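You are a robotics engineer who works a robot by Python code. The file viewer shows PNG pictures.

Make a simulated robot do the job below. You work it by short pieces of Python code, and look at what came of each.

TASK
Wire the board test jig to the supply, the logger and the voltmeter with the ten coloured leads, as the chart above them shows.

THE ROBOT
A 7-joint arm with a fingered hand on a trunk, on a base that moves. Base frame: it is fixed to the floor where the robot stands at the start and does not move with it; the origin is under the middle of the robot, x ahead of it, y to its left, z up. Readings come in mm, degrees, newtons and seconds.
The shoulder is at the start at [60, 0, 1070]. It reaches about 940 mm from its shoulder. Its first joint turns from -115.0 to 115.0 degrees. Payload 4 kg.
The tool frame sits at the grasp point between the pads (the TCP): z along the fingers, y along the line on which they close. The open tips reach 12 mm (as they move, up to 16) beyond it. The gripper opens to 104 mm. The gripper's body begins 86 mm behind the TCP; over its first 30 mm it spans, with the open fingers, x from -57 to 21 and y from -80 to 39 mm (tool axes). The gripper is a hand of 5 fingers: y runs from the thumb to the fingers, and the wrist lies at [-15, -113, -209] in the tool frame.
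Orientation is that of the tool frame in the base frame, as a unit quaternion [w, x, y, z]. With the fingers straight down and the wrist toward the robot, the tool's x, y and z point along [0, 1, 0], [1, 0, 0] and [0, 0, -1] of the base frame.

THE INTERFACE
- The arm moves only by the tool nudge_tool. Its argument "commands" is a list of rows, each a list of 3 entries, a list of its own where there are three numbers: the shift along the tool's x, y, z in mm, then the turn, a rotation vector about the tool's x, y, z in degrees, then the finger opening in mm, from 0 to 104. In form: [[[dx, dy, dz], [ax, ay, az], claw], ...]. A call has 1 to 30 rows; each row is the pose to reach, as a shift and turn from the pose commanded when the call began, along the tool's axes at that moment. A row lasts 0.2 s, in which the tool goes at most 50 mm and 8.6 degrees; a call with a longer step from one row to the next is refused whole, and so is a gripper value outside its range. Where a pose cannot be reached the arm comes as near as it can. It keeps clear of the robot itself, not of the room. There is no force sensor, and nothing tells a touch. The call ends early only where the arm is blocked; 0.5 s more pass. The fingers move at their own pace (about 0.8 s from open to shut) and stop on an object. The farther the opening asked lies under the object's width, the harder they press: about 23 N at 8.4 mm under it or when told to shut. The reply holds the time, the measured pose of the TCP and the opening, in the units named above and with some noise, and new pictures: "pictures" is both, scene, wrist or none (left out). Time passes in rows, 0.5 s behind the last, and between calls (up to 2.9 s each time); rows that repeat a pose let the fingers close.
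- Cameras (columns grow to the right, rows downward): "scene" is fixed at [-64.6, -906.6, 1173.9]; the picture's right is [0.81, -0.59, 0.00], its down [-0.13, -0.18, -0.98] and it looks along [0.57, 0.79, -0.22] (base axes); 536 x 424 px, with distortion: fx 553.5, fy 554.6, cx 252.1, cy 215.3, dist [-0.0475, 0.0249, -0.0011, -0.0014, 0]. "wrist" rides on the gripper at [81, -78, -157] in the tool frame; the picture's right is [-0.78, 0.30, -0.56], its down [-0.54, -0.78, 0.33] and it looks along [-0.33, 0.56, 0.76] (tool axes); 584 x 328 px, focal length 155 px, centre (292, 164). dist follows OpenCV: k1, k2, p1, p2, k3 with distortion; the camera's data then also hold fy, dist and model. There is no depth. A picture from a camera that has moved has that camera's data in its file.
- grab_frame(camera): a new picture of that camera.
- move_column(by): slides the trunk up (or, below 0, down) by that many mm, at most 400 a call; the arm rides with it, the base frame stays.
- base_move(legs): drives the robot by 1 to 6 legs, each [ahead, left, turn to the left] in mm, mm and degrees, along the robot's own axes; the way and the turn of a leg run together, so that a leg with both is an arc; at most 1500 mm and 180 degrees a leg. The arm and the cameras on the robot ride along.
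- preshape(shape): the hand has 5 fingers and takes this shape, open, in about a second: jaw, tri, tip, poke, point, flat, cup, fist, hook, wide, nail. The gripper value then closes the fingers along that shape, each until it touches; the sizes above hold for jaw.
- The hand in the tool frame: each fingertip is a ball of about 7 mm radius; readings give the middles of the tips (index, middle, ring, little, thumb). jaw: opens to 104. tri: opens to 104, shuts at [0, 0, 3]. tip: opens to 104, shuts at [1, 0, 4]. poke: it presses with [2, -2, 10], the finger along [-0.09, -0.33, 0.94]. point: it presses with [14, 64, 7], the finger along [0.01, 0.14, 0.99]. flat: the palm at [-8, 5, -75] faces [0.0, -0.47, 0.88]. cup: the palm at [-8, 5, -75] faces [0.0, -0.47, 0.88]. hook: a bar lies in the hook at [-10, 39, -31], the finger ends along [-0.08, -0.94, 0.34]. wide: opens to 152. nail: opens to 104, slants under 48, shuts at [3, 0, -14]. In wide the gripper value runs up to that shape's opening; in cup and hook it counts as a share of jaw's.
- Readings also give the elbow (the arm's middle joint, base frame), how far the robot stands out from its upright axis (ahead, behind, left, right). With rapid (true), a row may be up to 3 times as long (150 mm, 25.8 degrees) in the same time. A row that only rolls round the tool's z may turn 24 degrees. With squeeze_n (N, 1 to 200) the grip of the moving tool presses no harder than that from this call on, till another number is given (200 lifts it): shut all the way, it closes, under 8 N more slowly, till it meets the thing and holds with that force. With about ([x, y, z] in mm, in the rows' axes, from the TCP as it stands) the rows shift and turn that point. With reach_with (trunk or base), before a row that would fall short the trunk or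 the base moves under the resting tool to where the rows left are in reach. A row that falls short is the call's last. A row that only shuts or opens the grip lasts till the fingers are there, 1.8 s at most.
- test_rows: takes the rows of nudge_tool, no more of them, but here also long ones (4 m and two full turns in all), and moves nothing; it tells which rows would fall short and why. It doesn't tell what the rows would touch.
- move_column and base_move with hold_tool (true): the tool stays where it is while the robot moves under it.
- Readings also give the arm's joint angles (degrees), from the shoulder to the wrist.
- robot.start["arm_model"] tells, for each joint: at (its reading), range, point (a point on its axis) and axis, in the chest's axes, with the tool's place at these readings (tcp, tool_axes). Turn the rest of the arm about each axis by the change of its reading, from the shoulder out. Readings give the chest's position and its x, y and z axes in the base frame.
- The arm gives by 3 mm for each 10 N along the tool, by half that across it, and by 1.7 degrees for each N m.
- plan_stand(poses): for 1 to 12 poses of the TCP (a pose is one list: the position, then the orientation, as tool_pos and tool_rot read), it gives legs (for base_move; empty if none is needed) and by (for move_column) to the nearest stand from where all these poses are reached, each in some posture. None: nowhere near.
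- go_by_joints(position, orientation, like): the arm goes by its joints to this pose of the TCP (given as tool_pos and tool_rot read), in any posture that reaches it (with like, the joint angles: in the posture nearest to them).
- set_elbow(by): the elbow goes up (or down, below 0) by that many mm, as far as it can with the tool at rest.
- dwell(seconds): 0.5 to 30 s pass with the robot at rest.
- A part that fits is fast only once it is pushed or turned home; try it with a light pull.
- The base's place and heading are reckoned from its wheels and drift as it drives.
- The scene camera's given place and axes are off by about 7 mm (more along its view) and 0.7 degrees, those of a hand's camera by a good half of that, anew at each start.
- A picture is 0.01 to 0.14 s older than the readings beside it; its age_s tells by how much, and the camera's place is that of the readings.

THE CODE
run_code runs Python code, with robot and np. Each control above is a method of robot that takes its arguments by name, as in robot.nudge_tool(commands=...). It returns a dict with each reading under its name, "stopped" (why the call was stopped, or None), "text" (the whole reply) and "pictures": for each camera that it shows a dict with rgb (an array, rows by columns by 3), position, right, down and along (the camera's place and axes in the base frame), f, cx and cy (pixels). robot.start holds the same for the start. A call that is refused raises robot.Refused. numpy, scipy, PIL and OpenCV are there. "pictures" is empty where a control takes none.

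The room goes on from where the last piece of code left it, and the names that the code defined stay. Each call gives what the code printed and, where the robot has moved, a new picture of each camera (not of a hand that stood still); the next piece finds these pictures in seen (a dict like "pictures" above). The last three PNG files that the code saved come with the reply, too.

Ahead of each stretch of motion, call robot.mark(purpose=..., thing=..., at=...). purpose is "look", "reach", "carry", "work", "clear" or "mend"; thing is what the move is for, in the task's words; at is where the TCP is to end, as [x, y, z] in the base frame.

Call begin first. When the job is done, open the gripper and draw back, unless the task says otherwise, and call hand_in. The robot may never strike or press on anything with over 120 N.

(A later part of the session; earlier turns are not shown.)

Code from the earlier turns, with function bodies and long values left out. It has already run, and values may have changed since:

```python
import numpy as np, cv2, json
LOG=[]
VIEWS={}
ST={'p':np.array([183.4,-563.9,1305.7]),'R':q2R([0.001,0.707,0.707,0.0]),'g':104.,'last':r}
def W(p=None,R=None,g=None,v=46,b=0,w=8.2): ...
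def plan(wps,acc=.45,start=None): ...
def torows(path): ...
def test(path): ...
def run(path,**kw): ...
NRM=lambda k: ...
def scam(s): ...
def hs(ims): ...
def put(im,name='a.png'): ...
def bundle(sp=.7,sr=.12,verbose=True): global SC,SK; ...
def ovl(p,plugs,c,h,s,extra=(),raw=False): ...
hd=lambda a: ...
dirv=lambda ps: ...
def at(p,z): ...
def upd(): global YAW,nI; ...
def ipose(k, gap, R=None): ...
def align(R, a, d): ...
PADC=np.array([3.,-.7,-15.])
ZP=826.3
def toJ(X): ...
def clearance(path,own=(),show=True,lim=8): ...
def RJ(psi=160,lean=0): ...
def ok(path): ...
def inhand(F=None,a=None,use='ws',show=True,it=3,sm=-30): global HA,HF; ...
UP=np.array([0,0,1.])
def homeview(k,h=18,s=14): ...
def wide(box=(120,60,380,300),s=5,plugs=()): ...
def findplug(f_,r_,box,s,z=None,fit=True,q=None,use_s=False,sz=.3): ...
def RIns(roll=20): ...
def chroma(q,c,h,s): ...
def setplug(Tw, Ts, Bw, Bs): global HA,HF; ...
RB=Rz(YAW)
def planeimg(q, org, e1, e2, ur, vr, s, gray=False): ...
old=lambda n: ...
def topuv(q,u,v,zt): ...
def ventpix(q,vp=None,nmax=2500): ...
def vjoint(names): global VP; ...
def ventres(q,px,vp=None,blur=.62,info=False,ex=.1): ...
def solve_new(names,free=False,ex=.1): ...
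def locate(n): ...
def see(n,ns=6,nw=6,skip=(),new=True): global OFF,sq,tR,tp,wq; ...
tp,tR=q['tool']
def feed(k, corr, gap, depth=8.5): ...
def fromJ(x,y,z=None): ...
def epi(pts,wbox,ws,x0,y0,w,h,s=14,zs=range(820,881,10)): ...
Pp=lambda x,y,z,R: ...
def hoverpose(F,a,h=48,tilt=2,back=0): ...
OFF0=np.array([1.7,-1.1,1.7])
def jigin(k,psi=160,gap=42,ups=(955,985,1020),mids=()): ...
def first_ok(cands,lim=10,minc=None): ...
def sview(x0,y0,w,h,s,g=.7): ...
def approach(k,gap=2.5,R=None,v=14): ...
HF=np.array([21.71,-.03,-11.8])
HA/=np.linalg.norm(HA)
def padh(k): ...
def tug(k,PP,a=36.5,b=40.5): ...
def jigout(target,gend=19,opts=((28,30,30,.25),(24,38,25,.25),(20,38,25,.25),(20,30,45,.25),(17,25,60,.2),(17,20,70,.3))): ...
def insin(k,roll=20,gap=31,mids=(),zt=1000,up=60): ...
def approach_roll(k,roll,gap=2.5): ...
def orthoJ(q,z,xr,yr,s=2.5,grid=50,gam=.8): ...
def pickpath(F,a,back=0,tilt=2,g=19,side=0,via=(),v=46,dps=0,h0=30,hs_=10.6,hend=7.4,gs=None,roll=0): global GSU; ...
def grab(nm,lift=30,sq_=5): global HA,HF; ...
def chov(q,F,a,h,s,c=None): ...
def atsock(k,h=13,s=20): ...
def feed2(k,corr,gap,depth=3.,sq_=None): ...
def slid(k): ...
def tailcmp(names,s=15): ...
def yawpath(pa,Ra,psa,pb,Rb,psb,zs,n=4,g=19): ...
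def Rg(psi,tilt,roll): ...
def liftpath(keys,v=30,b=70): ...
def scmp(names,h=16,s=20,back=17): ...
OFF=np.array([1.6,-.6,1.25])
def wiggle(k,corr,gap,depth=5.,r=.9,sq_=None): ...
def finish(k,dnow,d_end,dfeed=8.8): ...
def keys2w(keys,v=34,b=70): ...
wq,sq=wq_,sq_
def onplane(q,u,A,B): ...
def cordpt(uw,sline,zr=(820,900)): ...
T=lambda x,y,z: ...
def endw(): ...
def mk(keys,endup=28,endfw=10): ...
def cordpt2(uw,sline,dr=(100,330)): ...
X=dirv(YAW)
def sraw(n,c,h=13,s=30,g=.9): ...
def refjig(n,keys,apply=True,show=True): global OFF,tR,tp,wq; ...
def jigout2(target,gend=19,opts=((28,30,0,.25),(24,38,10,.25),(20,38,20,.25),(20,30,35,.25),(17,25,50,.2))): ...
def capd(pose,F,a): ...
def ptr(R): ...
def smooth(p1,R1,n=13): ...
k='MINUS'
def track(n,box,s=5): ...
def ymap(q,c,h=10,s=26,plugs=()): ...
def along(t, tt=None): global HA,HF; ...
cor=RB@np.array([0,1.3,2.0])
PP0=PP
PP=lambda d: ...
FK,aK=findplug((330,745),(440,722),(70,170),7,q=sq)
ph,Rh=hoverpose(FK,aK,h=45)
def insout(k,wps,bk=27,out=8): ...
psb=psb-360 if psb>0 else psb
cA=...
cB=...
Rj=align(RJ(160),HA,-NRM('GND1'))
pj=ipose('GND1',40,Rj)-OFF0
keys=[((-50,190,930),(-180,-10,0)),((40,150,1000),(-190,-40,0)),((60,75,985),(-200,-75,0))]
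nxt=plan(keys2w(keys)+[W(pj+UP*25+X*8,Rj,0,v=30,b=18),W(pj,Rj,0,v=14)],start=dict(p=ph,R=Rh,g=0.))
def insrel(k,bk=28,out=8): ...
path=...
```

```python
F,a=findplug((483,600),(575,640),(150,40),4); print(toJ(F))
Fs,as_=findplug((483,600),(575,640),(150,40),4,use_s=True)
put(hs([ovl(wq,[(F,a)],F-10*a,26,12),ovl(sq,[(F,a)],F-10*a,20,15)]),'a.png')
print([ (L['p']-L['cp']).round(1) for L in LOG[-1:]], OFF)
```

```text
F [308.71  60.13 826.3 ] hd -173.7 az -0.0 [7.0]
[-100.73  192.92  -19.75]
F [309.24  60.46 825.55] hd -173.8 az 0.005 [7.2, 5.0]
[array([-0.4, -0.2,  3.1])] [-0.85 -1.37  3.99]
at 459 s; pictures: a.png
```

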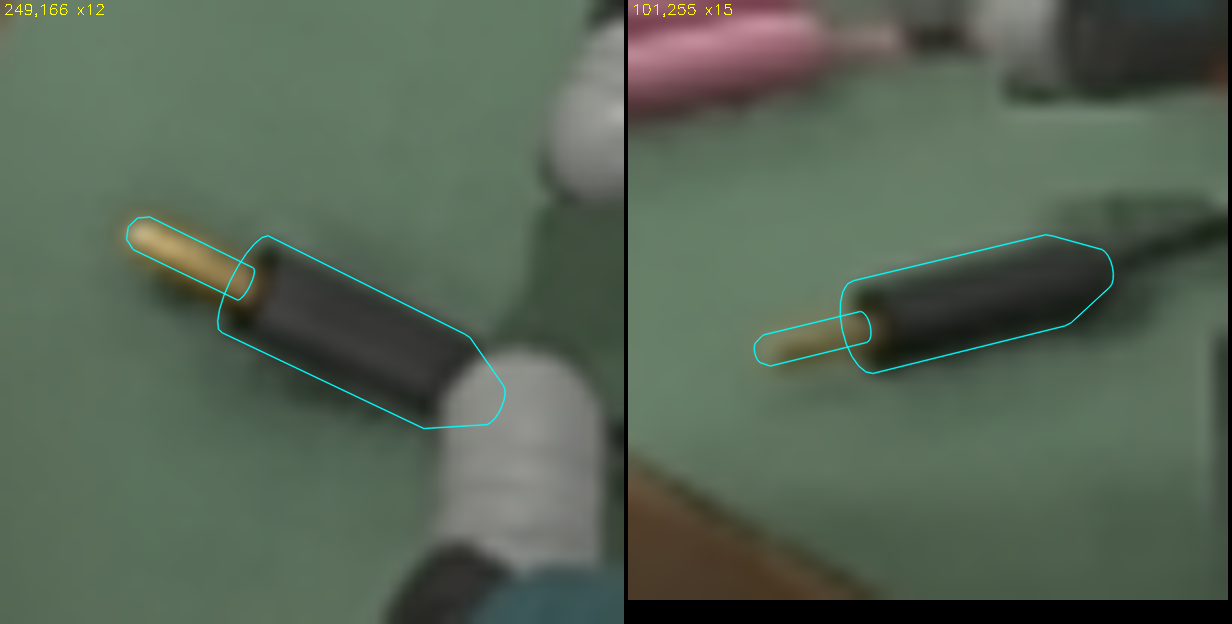

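```python
OFF=np.array([-.7,-1.1,3.4]); F=at((F+Fs)/2,ZP)
pth=pickpath(F,a,g=19,gs=20.5,roll=-3,hend=7.5); ok(pth)
robot.mark(purpose='reach',thing='second black plug',at=[float(v) for v in pth[-1][0]])
run(pth)
robot.mark(purpose='carry',thing='black lead plug to jig GND1',at=[float(v) for v in pj-UP*52])
grab('k13'); o=inhand(); put(sview(70,170,220,130,7),'b.png')
```

```text
t=459.8 cmd=[332.   63.8 809.3] d=[-0.2  0.   3.7] dr=[ 0.1  0.5 -0.1] gw=20.3 idx=[  2.5  17.3 -14.4] th=[  2.3 -16.5 -14.4] q=[ 23  85  33 110 140  -3 109] ch=1281.6 
t=461.8 cmd=[332.   63.8 809.3] d=[-0.1  0.9  3.3] dr=[ 0.1  0.4 -0.1] gw=9.5 idx=[  2.5  10.2 -14.6] th=[  2.7 -13.7 -15. ] q=[ 23  85  33 110 140  -3 109] ch=1281.5 
t=463.2 cmd=[332.   63.8 839.3] d=[ 1.5 -0.4  2.4] dr=[-0.   0.2  0.1] gw=8.3 idx=[  3.8   9.5 -12.7] th=[  2.7 -13.7 -15. ] q=[ 23  80  34 114 142  -4 111] ch=1281.5 
k13 OFF [-0.8 -0.5  3.5] dR [0.  0.3 0.1] nsock 0 vents []
HF [ 22.96  -0.33 -10.77] HA [ 1.   -0.01  0.03] tip [ 37.95  -0.54 -10.35] sd [0.24 0.3  0.43 0.44 0.58] [8.7, 8.7]
at 463 s; pictures: scene, wrist, a.png, b.png
```

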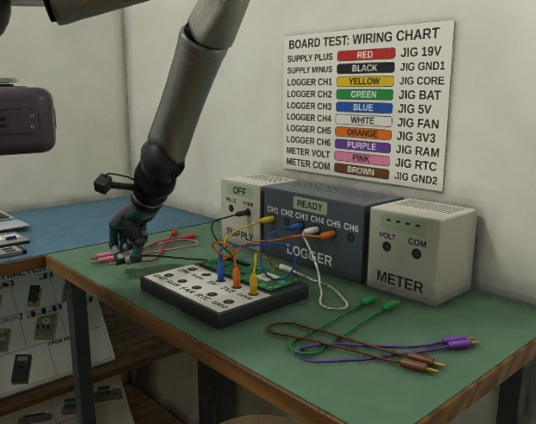

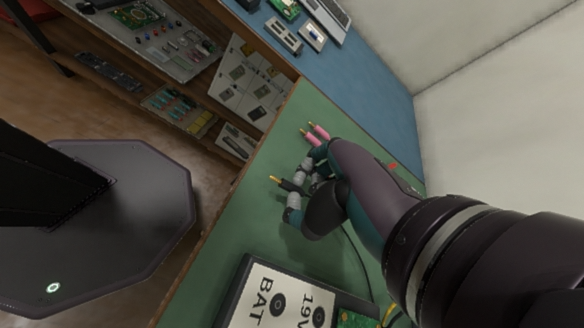

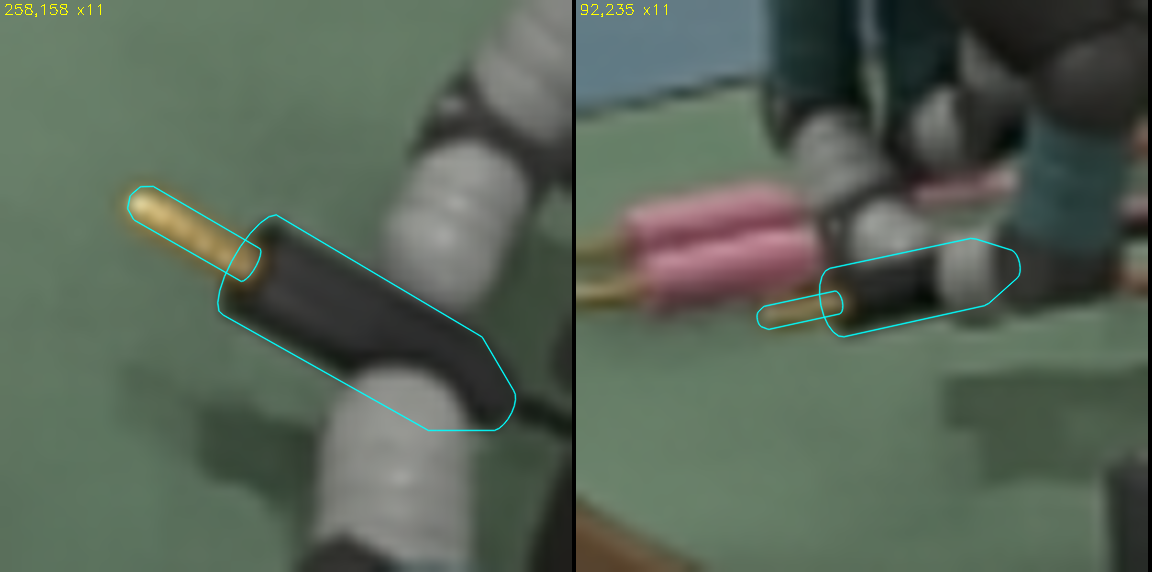

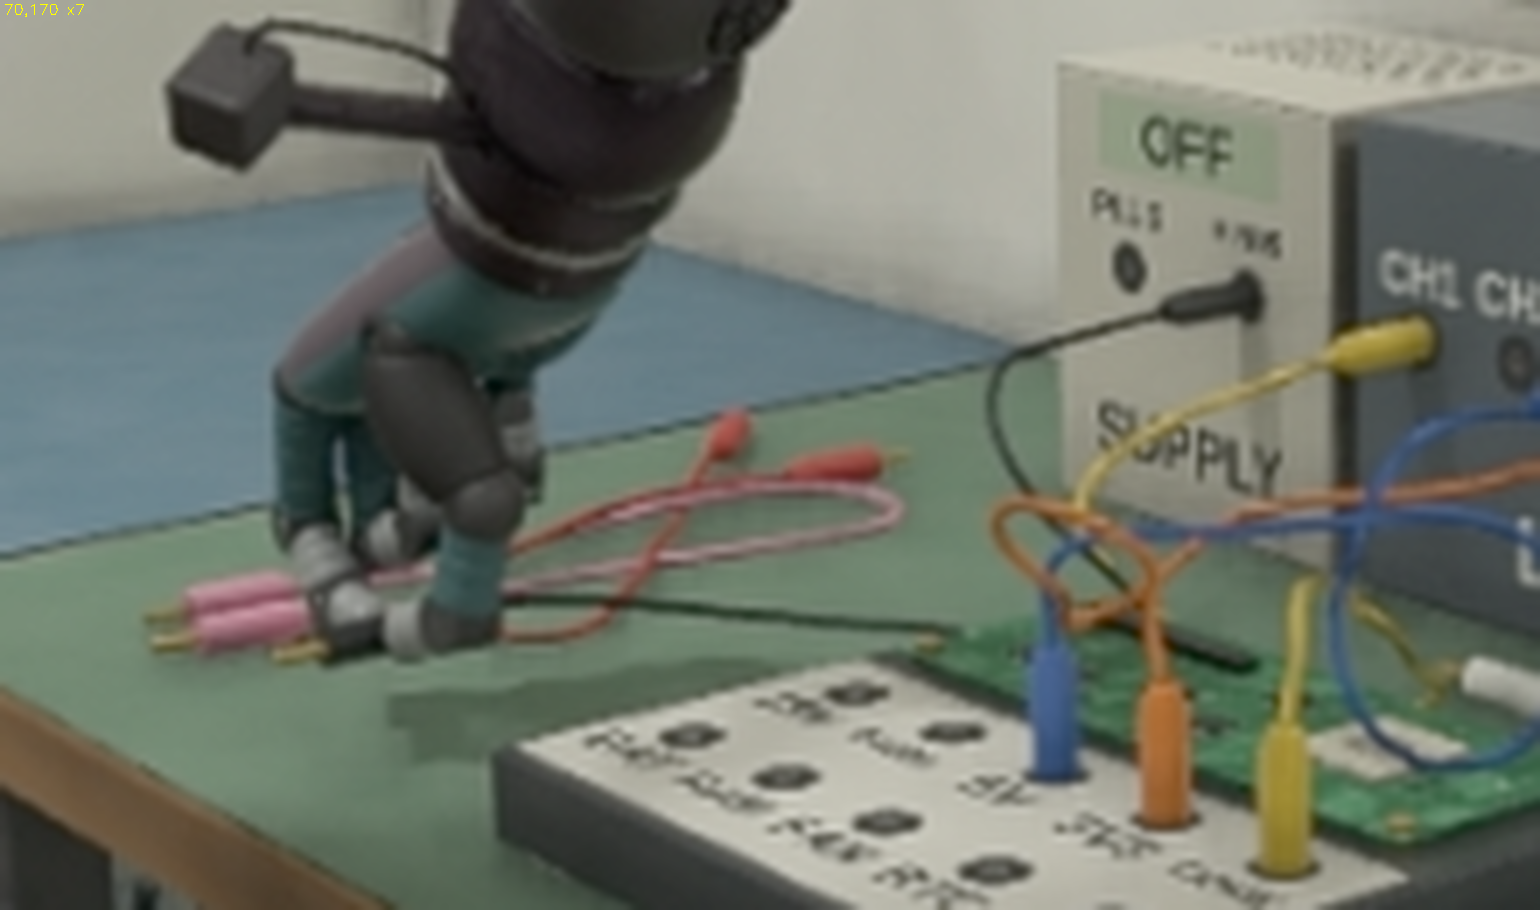

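```python
k='GND1'
Rj=align(RJ(160),HA,-NRM(k)); pj=ipose(k,36,Rj)-OFF0
c=[]
for keys in ([((-55,180,925),(-180,-15,0)),((0,115,975),(-195,-55,0))],[((-45,180,925),(-182,-15,0)),((25,115,980),(-200,-50,0))]):
    w=keys2w(keys); w[0]['v']=26; w[0]['b']=40
    c.append(plan(w+[W(pj+UP*25+RB@[0,8,0],Rj,0,v=30,b=18),W(pj,Rj,0,v=14)]))
path=first_ok(c,lim=14)
run(path,squeeze_n=9)
see('k14',10,8); refjig('k14',('5V','3V3')); o=inhand(); put(hs([sview(160,200,120,100,8),wide((200,100,330,240),6)]),'c.png'); print(toJ(tp+tR@(HF+15*HA))-toJ(SK[k]))
```

```text
variant 0 15 rows; near: {}
t=466.6 cmd=[433.1 -81.6 918.7] d=[1.5 0.4 2.4] dr=[-0.1  0.2 -0.2] gw=7.9 idx=[  3.8   9.5 -12.7] th=[  2.8 -12.  -16.2] q=[ 32 102  11 117 128 106  54] ch=1279.6 
k14 OFF [ 0.2 -0.2  1.6] dR [0.  0.2 0.1] nsock 3 vents []
k14 seated plugs seem shifted by y [0.55 1.1 ]
OFF [ 0.2 -1.   1.6]
HF [ 23.38  -1.04 -12.33] HA [ 1.   -0.02  0.01] tip [ 38.37  -1.39 -12.18] sd [0.41 0.16 0.28 0.34 0.46] [15.6, 6.4]
[-3.6   0.26 36.31]
at 467 s; pictures: scene, wrist, b.png, a.png, c.png
```

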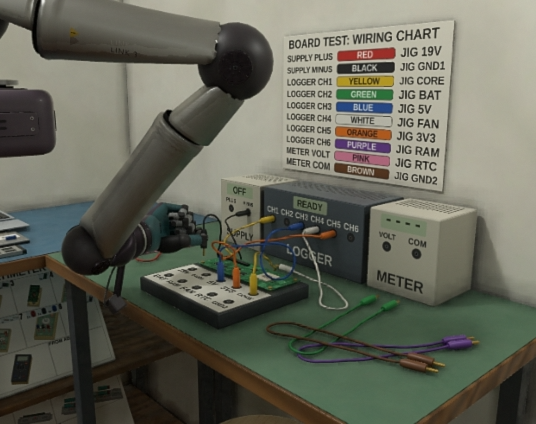

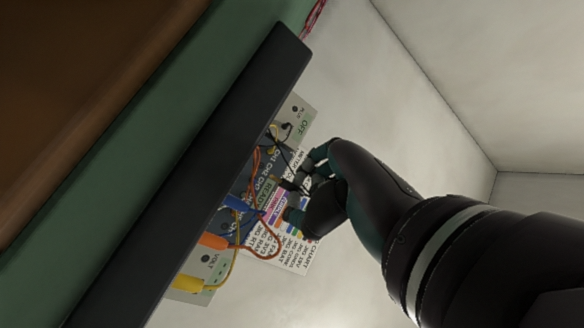

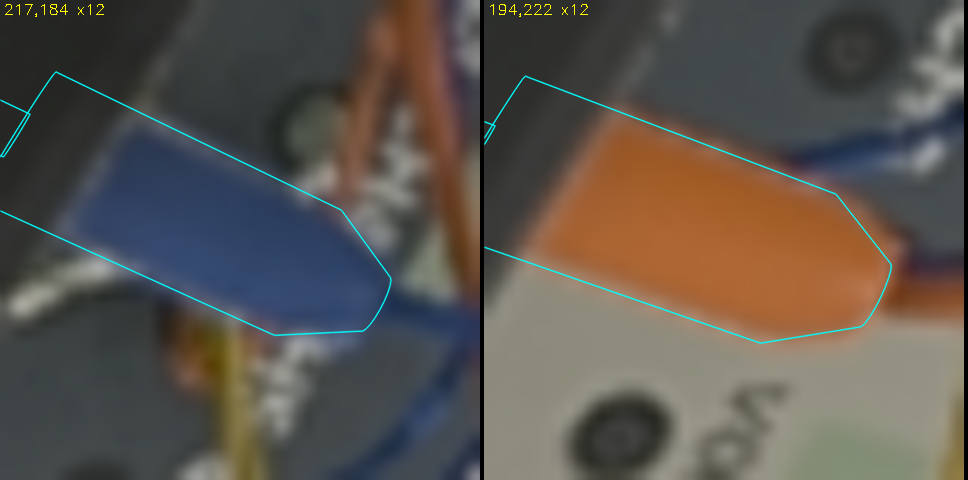

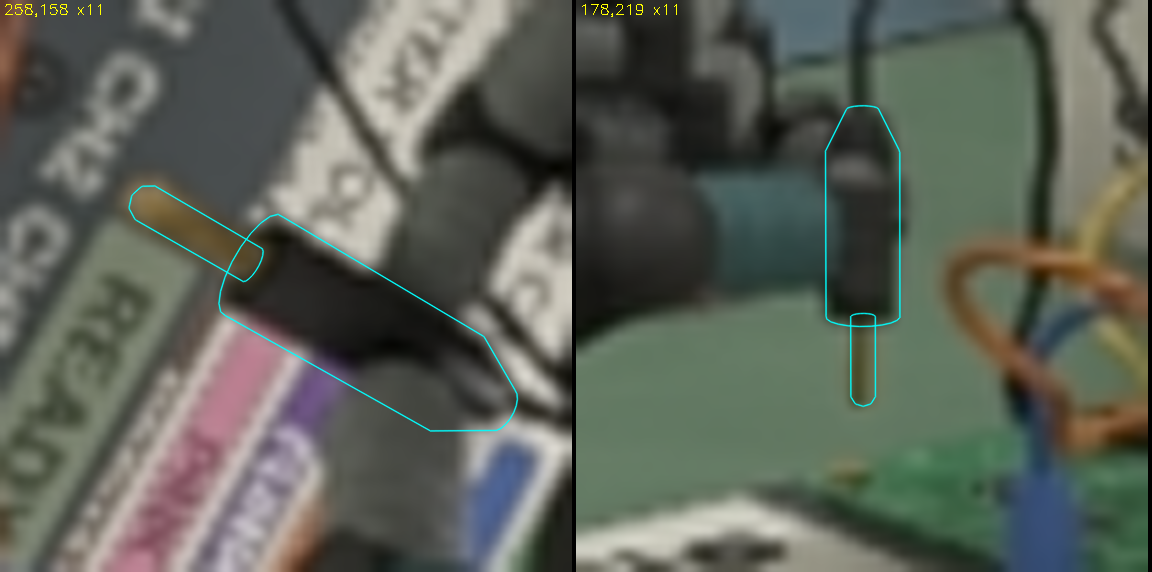

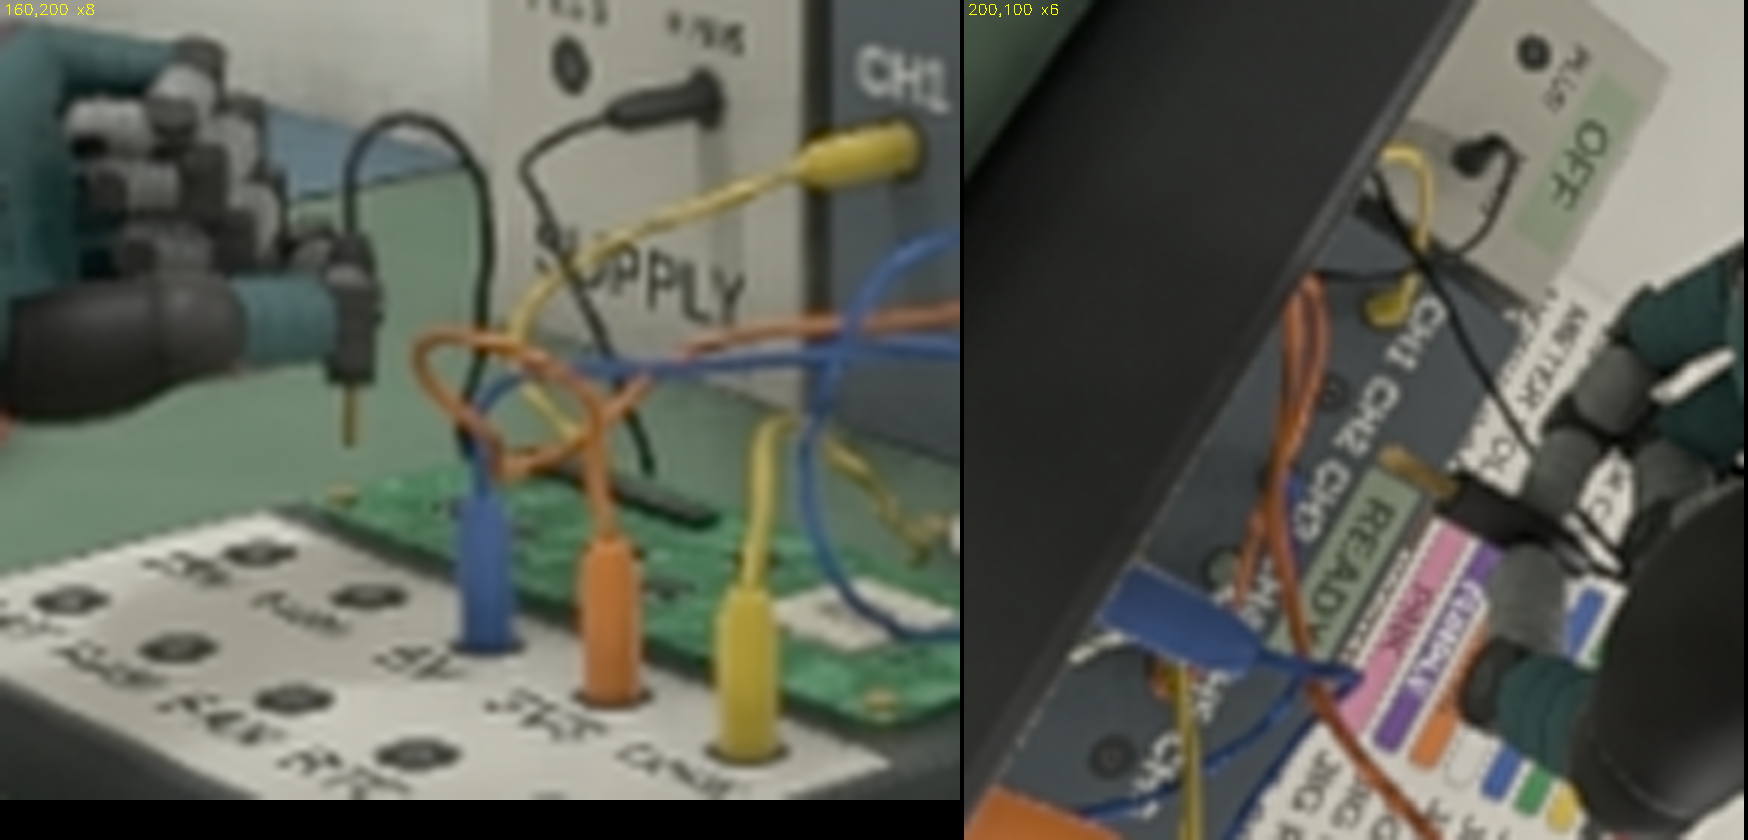

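```python
OFF=OFF+RB@[0,.4,0]
approach(k,2.5)
see('k15',12,1); atsock(k); put(sraw('k15',SK[k]+UP*6.7,10,28),'b.png')
```

```text
4 rows; near: {}
t=467.9 cmd=[435.9 -82.  885.9] d=[ 1.3 -1.8  0.6] dr=[-0.1  0.2 -0.2] gw=7.9 idx=[  3.8   9.5 -12.7] th=[  2.8 -12.  -16.2] q=[ 40 108  13 110 120  99  51] ch=1278.2 
k15 OFF [-0.4 -0.3 -0.2] dR [-0.1  0.3  0. ] nsock 0 vents []
tip-mouth [-0.81  0.33  0.75]
mouth px [264. 369.] tip px [255. 362.]
at 468 s; pictures: scene, wrist, a.png, b.png
```

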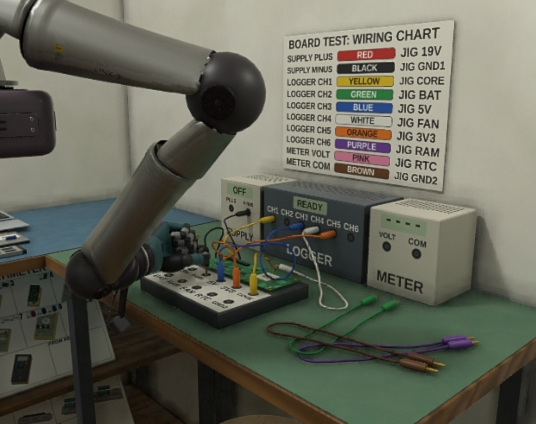

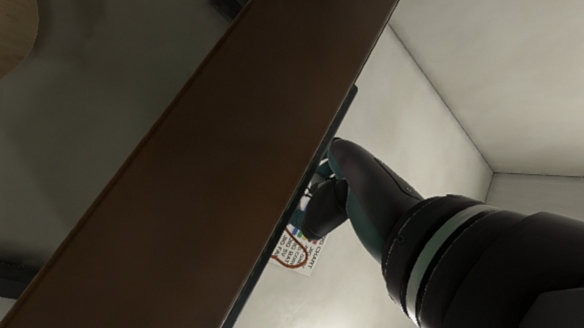

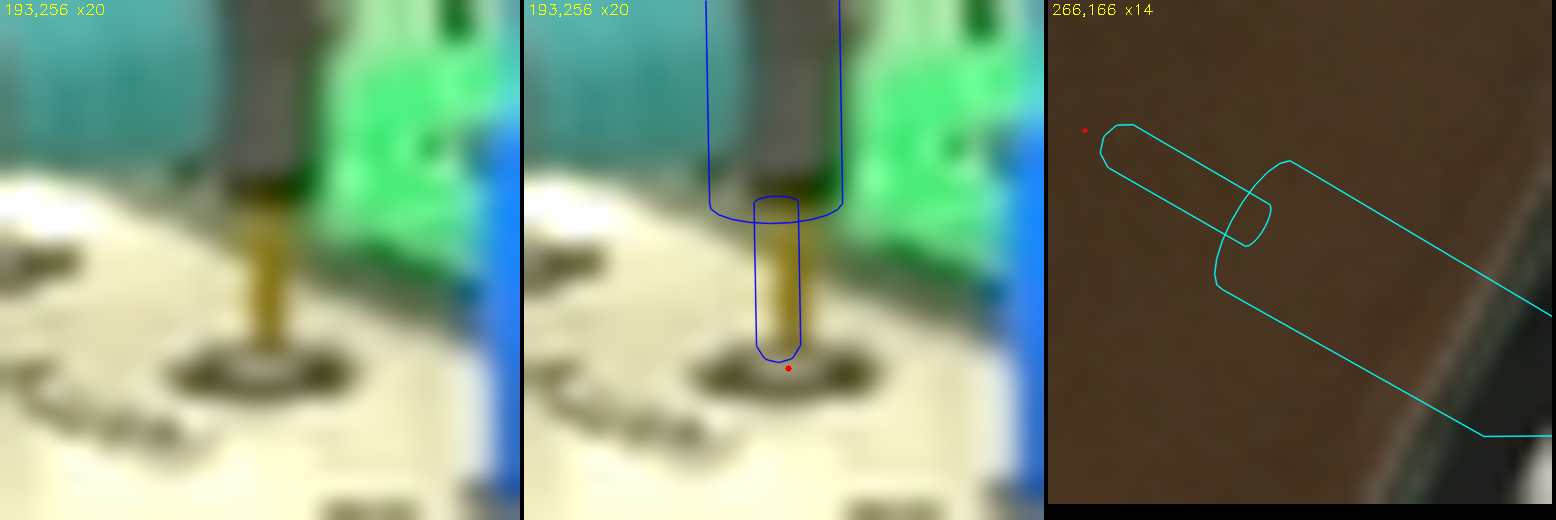

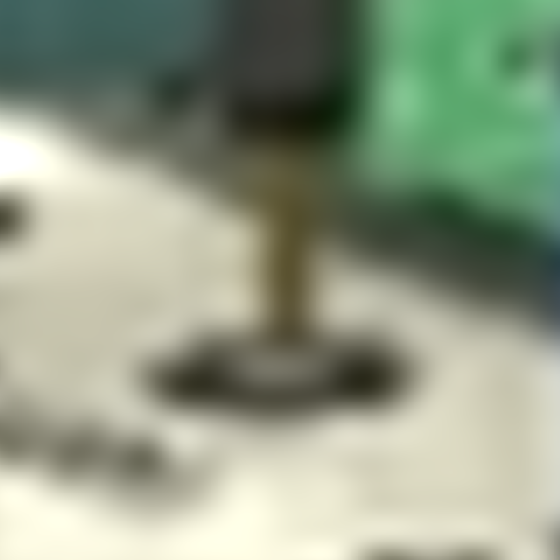

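```python
wiggle(k,(-.5,0.3,0),2.0,5.2,sq_=10)
see('k16',12,1); put(hs([sraw(n,SK[k]+UP*6.7,10,28) for n in ('k15','k16')]),'a.png')
```

```text
t=469.7 cmd=[435.3 -81.8 878.7] d=[ 0.2 -0.1  1.9] dr=[ 0.   0.1 -0.1] gw=7.9 idx=[  3.8   9.5 -12.7] th=[  2.8 -12.  -16.2] q=[ 40 109  13 109 120  99  52] ch=1278.3 
k16 OFF [-0.7  0.3  1.2] dR [-0.   0.3  0.1] nsock 0 vents []
at 470 s; pictures: scene, wrist, a.png
```

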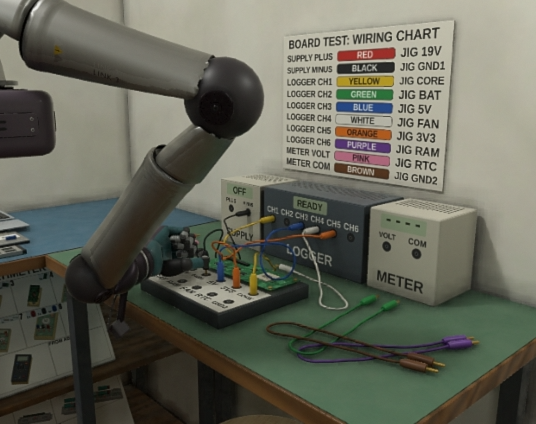

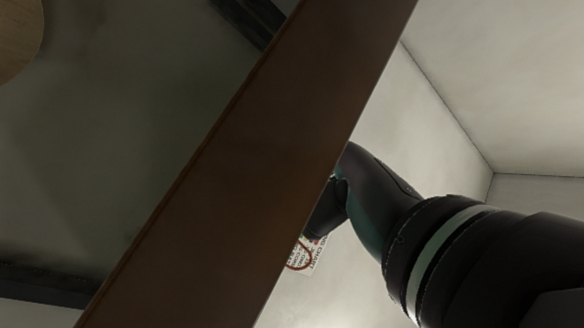

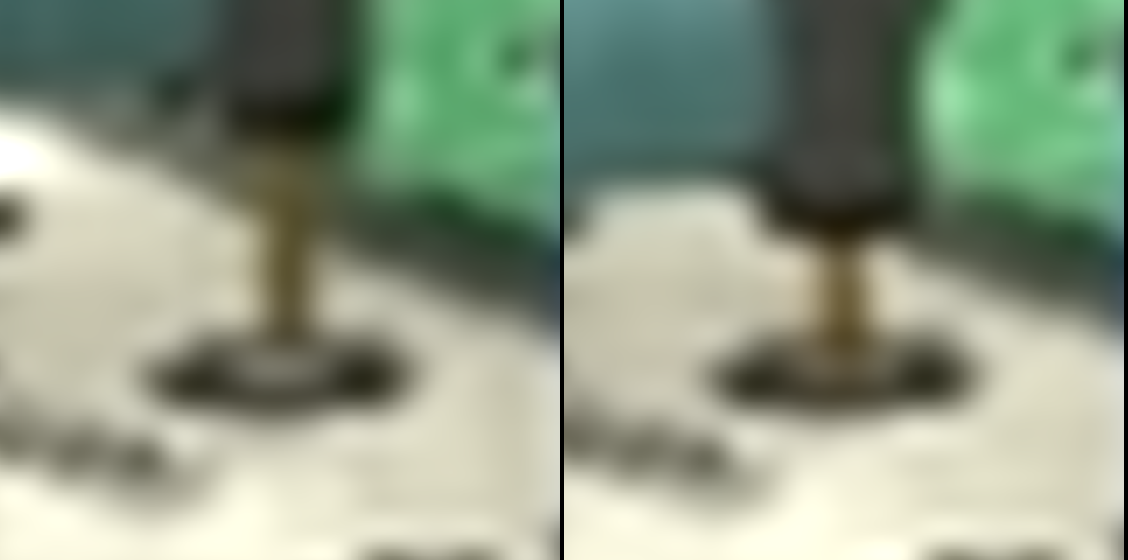

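```python
PP=finish(k,5.0,30.5); print('padh',padh(k), np.round(toJ(LOG[-1]['p']+LOG[-1]['R']@PADC)-toJ(SK[k]),1))
see('k17',12,1); put(hs([homeview(k),sraw('k17',SK[k]+UP*6.7,10,25),sview(180,225,60,60,8)]),'a.png')
```

```text
t=470.3 cmd=[435.3 -81.8 874.9] d=[-0.2  0.5  1.6] dr=[ 0.   0.1 -0.1] gw=7.9 idx=[  3.8   9.5 -12.7] th=[  2.8 -12.  -16.2] q=[ 40 110  13 108 120  99  52] ch=1278.3 
t=474.4 cmd=[437.7 -82.5 878.8] d=[1.6 0.5 6.3] dr=[ 0.2  0.1 -0.3] gw=0.1 idx=[  4.3   4.1 -15. ] th=[  1.8  -6.  -17.1] q=[ 40 109  14 109 120  99  52] ch=1279.3 
padh 35.5 [ 1.   1.4 36.2]
k17 OFF [0.3 0.8 4.9] dR [ 0.3  0.1 -0.1] nsock 0 vents []
at 474 s; pictures: scene, wrist, a.png
```

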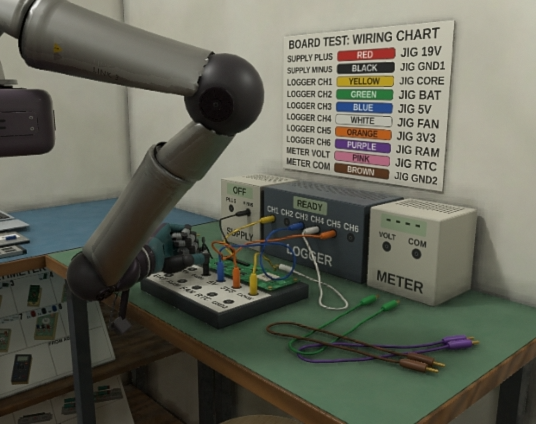

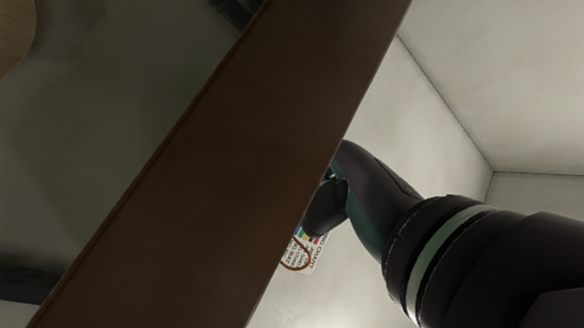

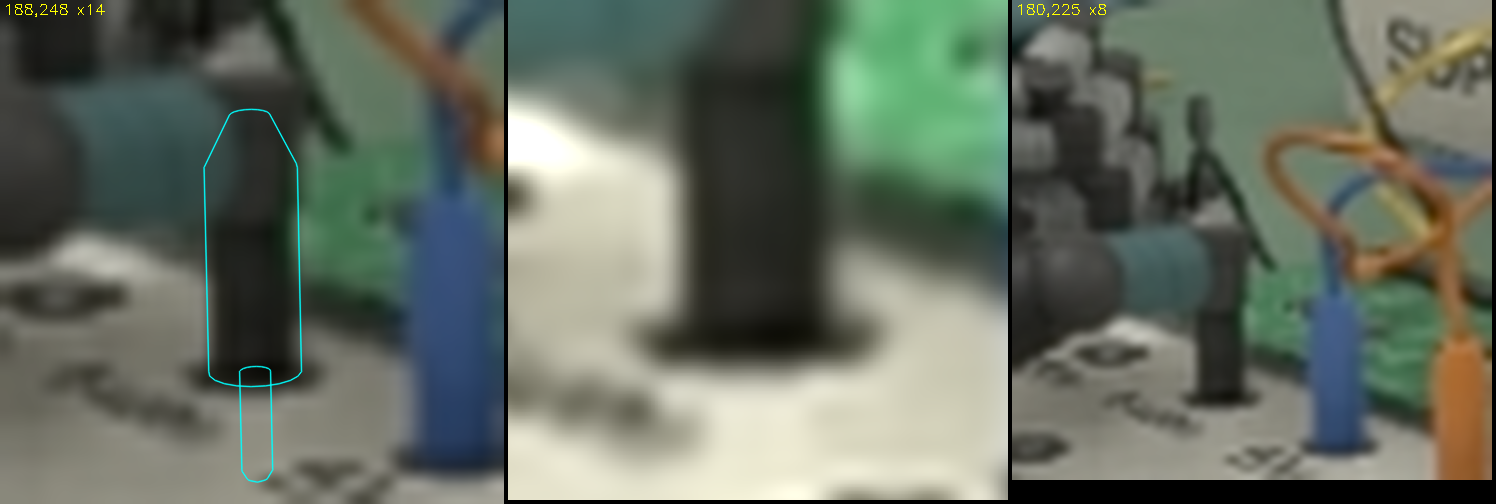

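```python
tug(k,PP,36.5,40.5)
see('k18',10,1); put(hs([homeview(k),sraw('k18',SK[k]+UP*6.7,10,25)]),'a.png')
s_=scam(VIEWS['k12'][0]); put(cv2.resize((255*(s_['rgbf'][222:266,125:205]/255)**.8).astype(np.uint8),None,fx=18,fy=18,interpolation=cv2.INTER_LANCZOS4),'b.png')
FR=fromJ(191,343,ZP); aR=dirv(YAW)
ph,Rh=hoverpose(FR,aR,h=48)
p0=ST['p']; R=ST['R']; p1=p0-R[:,2]*26+UP*4; p2=p1+UP*30
pa=[(p0,R,22.)]+plan([W(p1,R,22,v=25,b=10),W(p2,R,22)],start=dict(p=p0,R=R,g=22.))
st=dict(p=p2,R=R,g=22.)
cA=plan([W(Pp(10,110,990,Rg(-190,-50,0)),Rg(-190,-50,0),19,b=60),W(Pp(60,220,1000,Rg(-130,-10,0)),Rg(-130,-10,0),19,b=60),W(Pp(120,310,960,Rg(-50,0,0)),Rg(-50,0,0),19,b=60),W(ph,Rh,19)],start=st)
cB=plan([W(Pp(10,110,990,Rg(140,-55,0)),Rg(140,-55,0),19,b=60),W(Pp(60,220,1000,Rg(90,-20,0)),Rg(90,-20,0),19,b=60),W(Pp(120,310,960,Rg(35,0,0)),Rg(35,0,0),19,b=60),W(ph,Rh,19)],start=st)
for c in (cA,cB): print(len(c),test(pa+c)[:250]); clearance(c,lim=15)
```

```text
t=476.0 cmd=[437.7 -82.5 888.8] d=[-0.9 -0.5  0. ] dr=[-0.1  0.2 -0.3] gw=0.1 idx=[  4.1   3.3 -14.5] th=[  0.9  -6.8 -15.9] q=[ 40 108  14 110 120  99  51] ch=1278.7 
pads after pull 39.2
k18 OFF [-1.5  0.2 -1. ] dR [-0.   0.2 -0. ] nsock 0 vents []
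32 would fall short: row 27, 28, 29, 30 (row 27: the arm would meet the robot's body; short by 7.0 mm and 160.0 degrees; another posture of the arm reaches the last pose; with reach_with the robot looks for a place from which the rows are in reach)
fing
32 rows; near: {}
25 would fall short: row 11, 12, 13, 14, 15, 16, 17, 18, 19, 20, 21, 22, 23, 24, 25, 26, 27, 28, 29, 30 (row 11: the arm would meet the robot's body; short by 6.0 mm and 3.0 degrees; another posture of the arm reaches the last pose; with reach_with the 
25 rows; near: {}
at 476 s; pictures: scene, wrist, a.png, b.png
```

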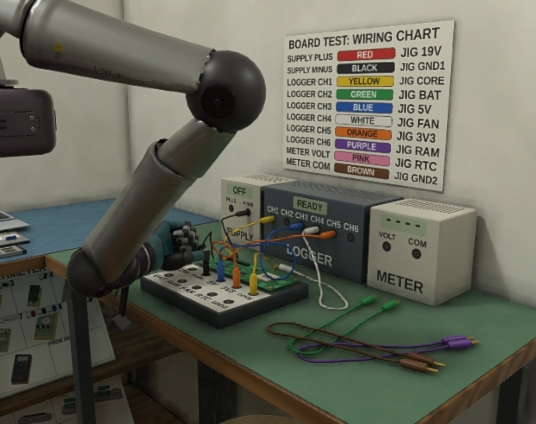

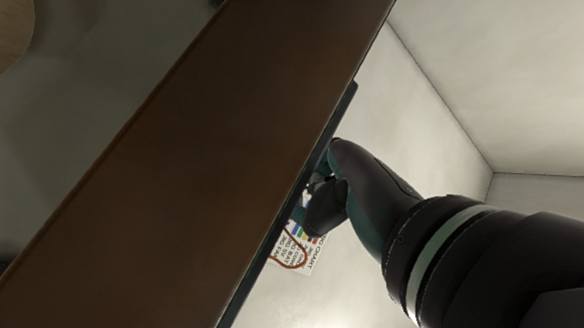

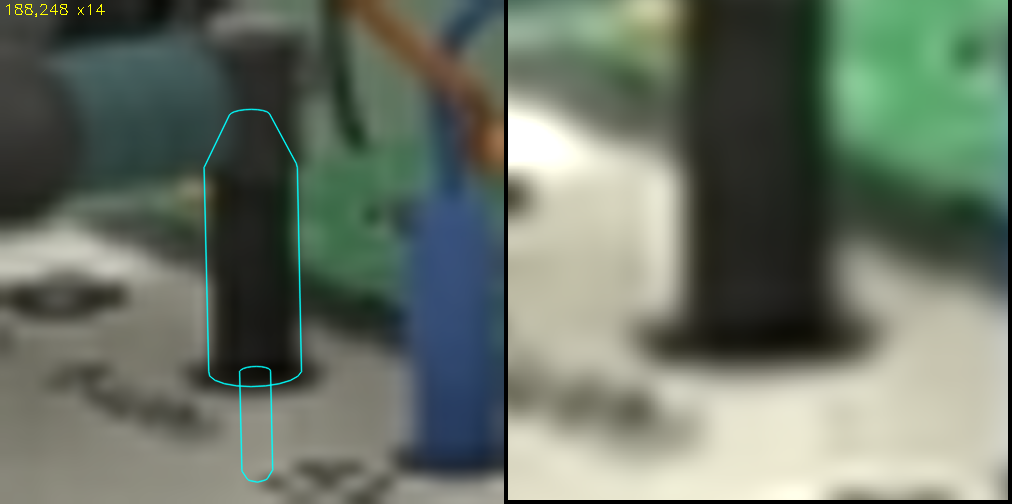

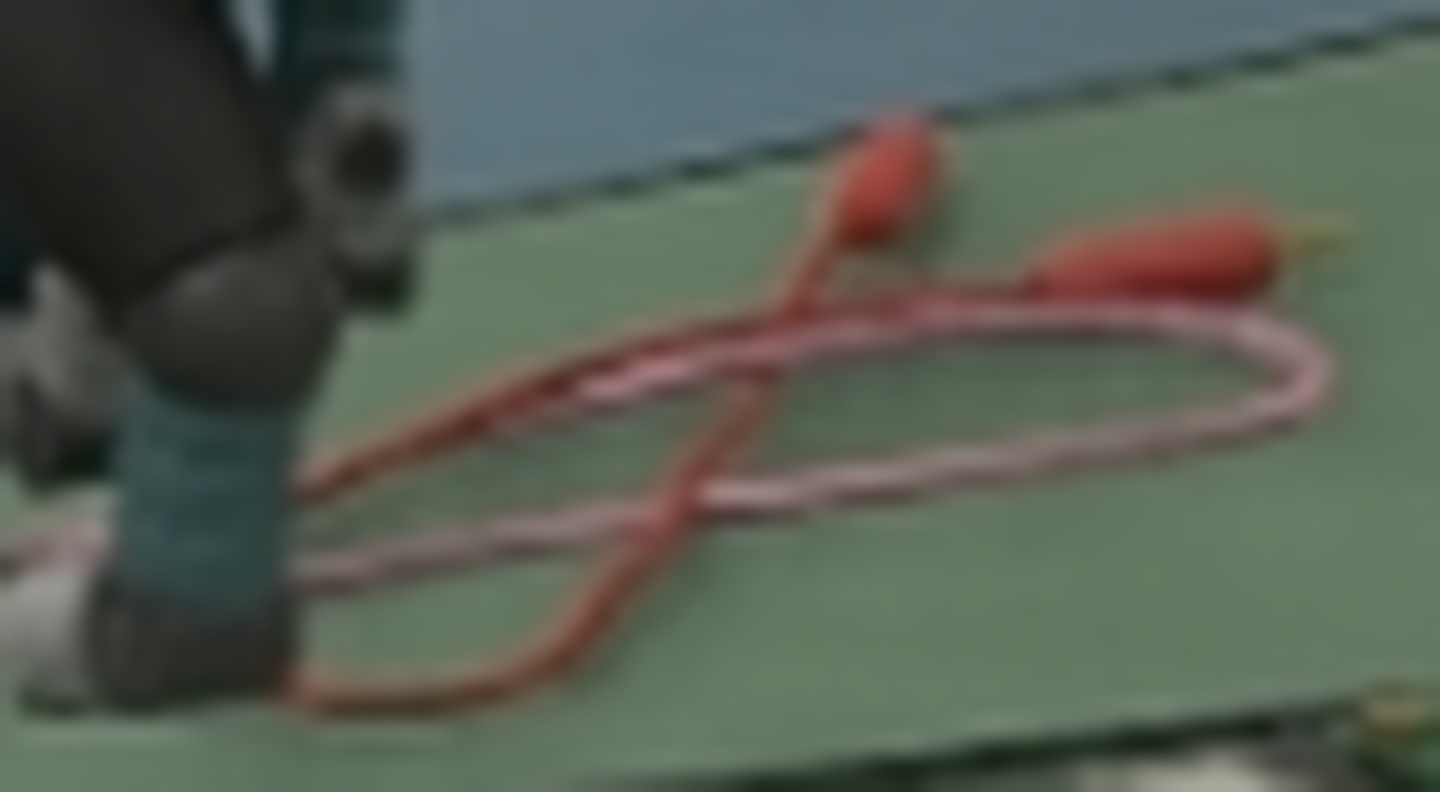

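```python
def kw(keys,g=19,b=60,v=46): return [W(Pp(x,y,z,Rg(*o)),Rg(*o),g,b=b,v=v) for (x,y,z),o in keys]
V={
'A2':[((10,110,990),(-190,-50,0)),((40,170,1000),(-140,-5,0)),((80,220,1010),(-70,10,0)),((140,300,960),(-10,5,0))],
'A3':[((10,110,990),(-190,-50,0)),((60,200,1000),(-140,0,10)),((100,260,1020),(-70,10,20)),((150,320,960),(-10,5,10))],
'A4':[((10,90,990),(-190,-50,0)),((30,130,1020),(-130,0,0)),((70,190,1040),(-50,15,0)),((140,300,970),(0,5,0))],
'B2':[((40,90,990),(165,-50,0)),((90,180,1010),(120,-10,0)),((130,280,990),(55,0,0))],
'B3':[((60,90,1000),(160,-55,0)),((120,180,1030),(100,-25,0)),((150,290,990),(45,0,0))],
'B4':[((30,110,990),(175,-45,0)),((60,200,1000),(140,0,0)),((120,300,980),(65,0,0))],
}
res={}
for k_,keys in V.items():
    c=plan(kw(keys)+[W(ph,Rh,19)],start=st); res[k_]=c; print(k_,len(c),test([pa[-1]]+c)[:250].replace('\n',' '))
```

```text
A2 33 would fall short: row 27, 28, 29, 30 (row 27: joint 5 at its end (1 is at the shoulder); short by 29.0 mm and 216.0 degrees; another posture of the arm reaches the last pose; with reach_with the robot looks for a place from which the rows are in reac
A3 35 would fall short: row 20, 21, 22, 23, 24, 25, 26, 27, 28, 29, 30 (row 20: joint 5, 6 at its end (1 is at the shoulder); short by 10.0 mm and 9.0 degrees; another posture of the arm reaches the last pose; with reach_with the robot looks for a place fr
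A4 34 would fall short: row 26 (row 26: the arm would meet the robot's body; short by 16.0 mm and 225.0 degrees; another posture of the arm reaches the last pose; with reach_with the robot looks for a place from which the rows are in reach) fingertips at t
B2 28 would fall short: row 12, 13, 14, 15, 16, 17, 18, 19, 20, 21, 22, 23, 24, 25, 26, 27, 28, 29 (row 12: joint 5, 7 at its end (1 is at the shoulder); short by 14.0 mm and 8.0 degrees; another posture of the arm reaches the last pose; with reach_with th
B3 26 would fall short: row 7, 8, 9, 10, 11, 12, 13, 14, 15, 16, 17, 18, 19, 20, 21, 22, 23, 24, 25, 26, 27 (row 7: joint 5 at its end (1 is at the shoulder); short by 16.0 mm and 7.0 degrees; another posture of the arm reaches the last pose; with reach_wi
B4 31 would fall short: row 15, 16, 17, 18, 19, 20, 21, 22, 23, 24, 25, 26, 27, 28, 29, 30 (row 15: joint 5, 7 at its end (1 is at the shoulder); short by 9.0 mm and 5.0 degrees; another posture of the arm reaches the last pose; with reach_with the robot l
at 476 s; pictures: scene, wrist
```

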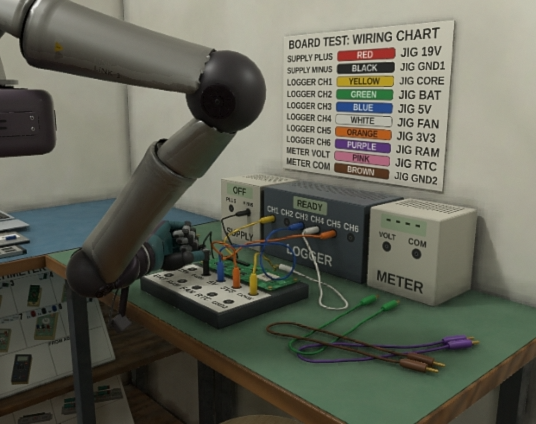

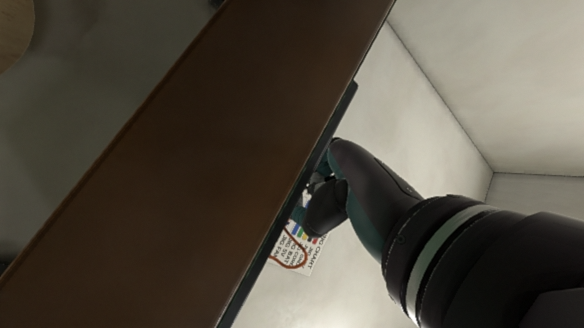

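```python
_tr0=torows
def torows(path):
    rows=_tr0(path); prev=np.zeros(3)
    for r in rows:
        v=np.array(r[1],float); n_=np.linalg.norm(v)
        if n_>90:
            w=v*(1-360/n_)
            if np.linalg.norm(w-prev)<np.linalg.norm(v-prev): v=w
        r[1]=[float(x) for x in v]; prev=v
    return rows
for k_,c in list(res.items())[:3]+[('A',cA)]: print(k_,len(c),test([pa[-1]]+c)[:250].replace('\n',' '))
```

```text
A2 33 every row is in reach fingertips at the last pose, as now bent (base frame): [[566.0, 233.0, 867.0], [552.0, 239.0, 906.0], [535.0, 239.0, 913.0], [522.0, 239.0, 919.0], [562.0, 243.0, 869.0]]
A3 35 would fall short: row 20, 21, 22, 23, 24, 25, 26, 27, 28 (row 20: joint 5, 6 at its end (1 is at the shoulder); short by 10.0 mm and 9.0 degrees; another posture of the arm reaches the last pose; with reach_with the robot looks for a place from which
A4 34 every row is in reach fingertips at the last pose, as now bent (base frame): [[566.0, 233.0, 867.0], [552.0, 239.0, 906.0], [535.0, 239.0, 913.0], [522.0, 239.0, 919.0], [562.0, 243.0, 869.0]]
A 32 every row is in reach fingertips at the last pose, as now bent (base frame): [[566.0, 233.0, 867.0], [552.0, 239.0, 906.0], [535.0, 239.0, 913.0], [522.0, 239.0, 919.0], [562.0, 243.0, 869.0]]
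at 476 s; pictures: scene, wrist
```

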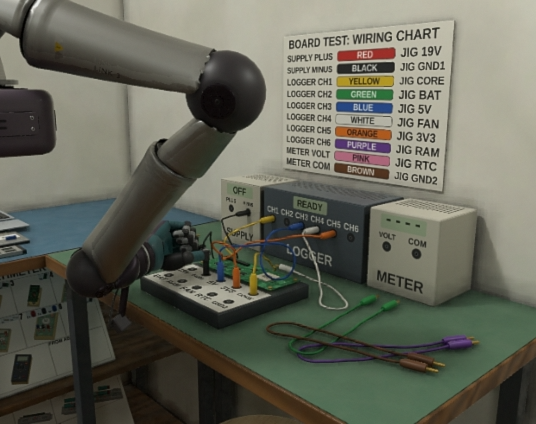

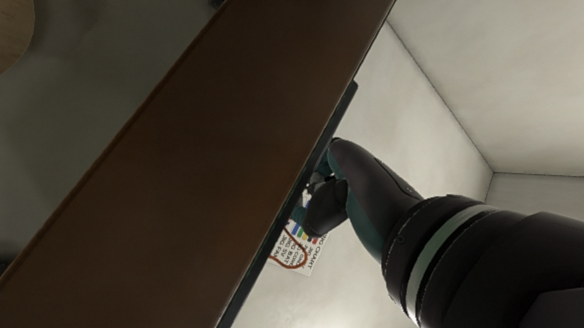

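```python
ok(pa); clearance(pa[1:],lim=10)
robot.mark(purpose='clear',thing='black plug in GND1',at=[float(v) for v in p2])
run(pa,squeeze_n=200)
see('k19',5,3); put(hs([sview(160,200,110,100,9),wide((200,100,330,240),6)]),'a.png')
```

```text
4 rows; near: {'GND1': (9.2, 0, (3, -20, -15))}
t=479.0 cmd=[413.3 -73.6 923. ] d=[ 2.  -0.8  0.3] dr=[-0.1  0.2 -0.1] gw=22.5 idx=[  1.7  18.4 -12.7] th=[  1.6 -18.5 -14.8] q=[ 46 108  14 118 115  97  44] ch=1279.8 
k19 OFF [ 0.6 -1.1  0.1] dR [0.  0.1 0. ] nsock 3 vents []
at 479 s; pictures: scene, wrist, a.png
```

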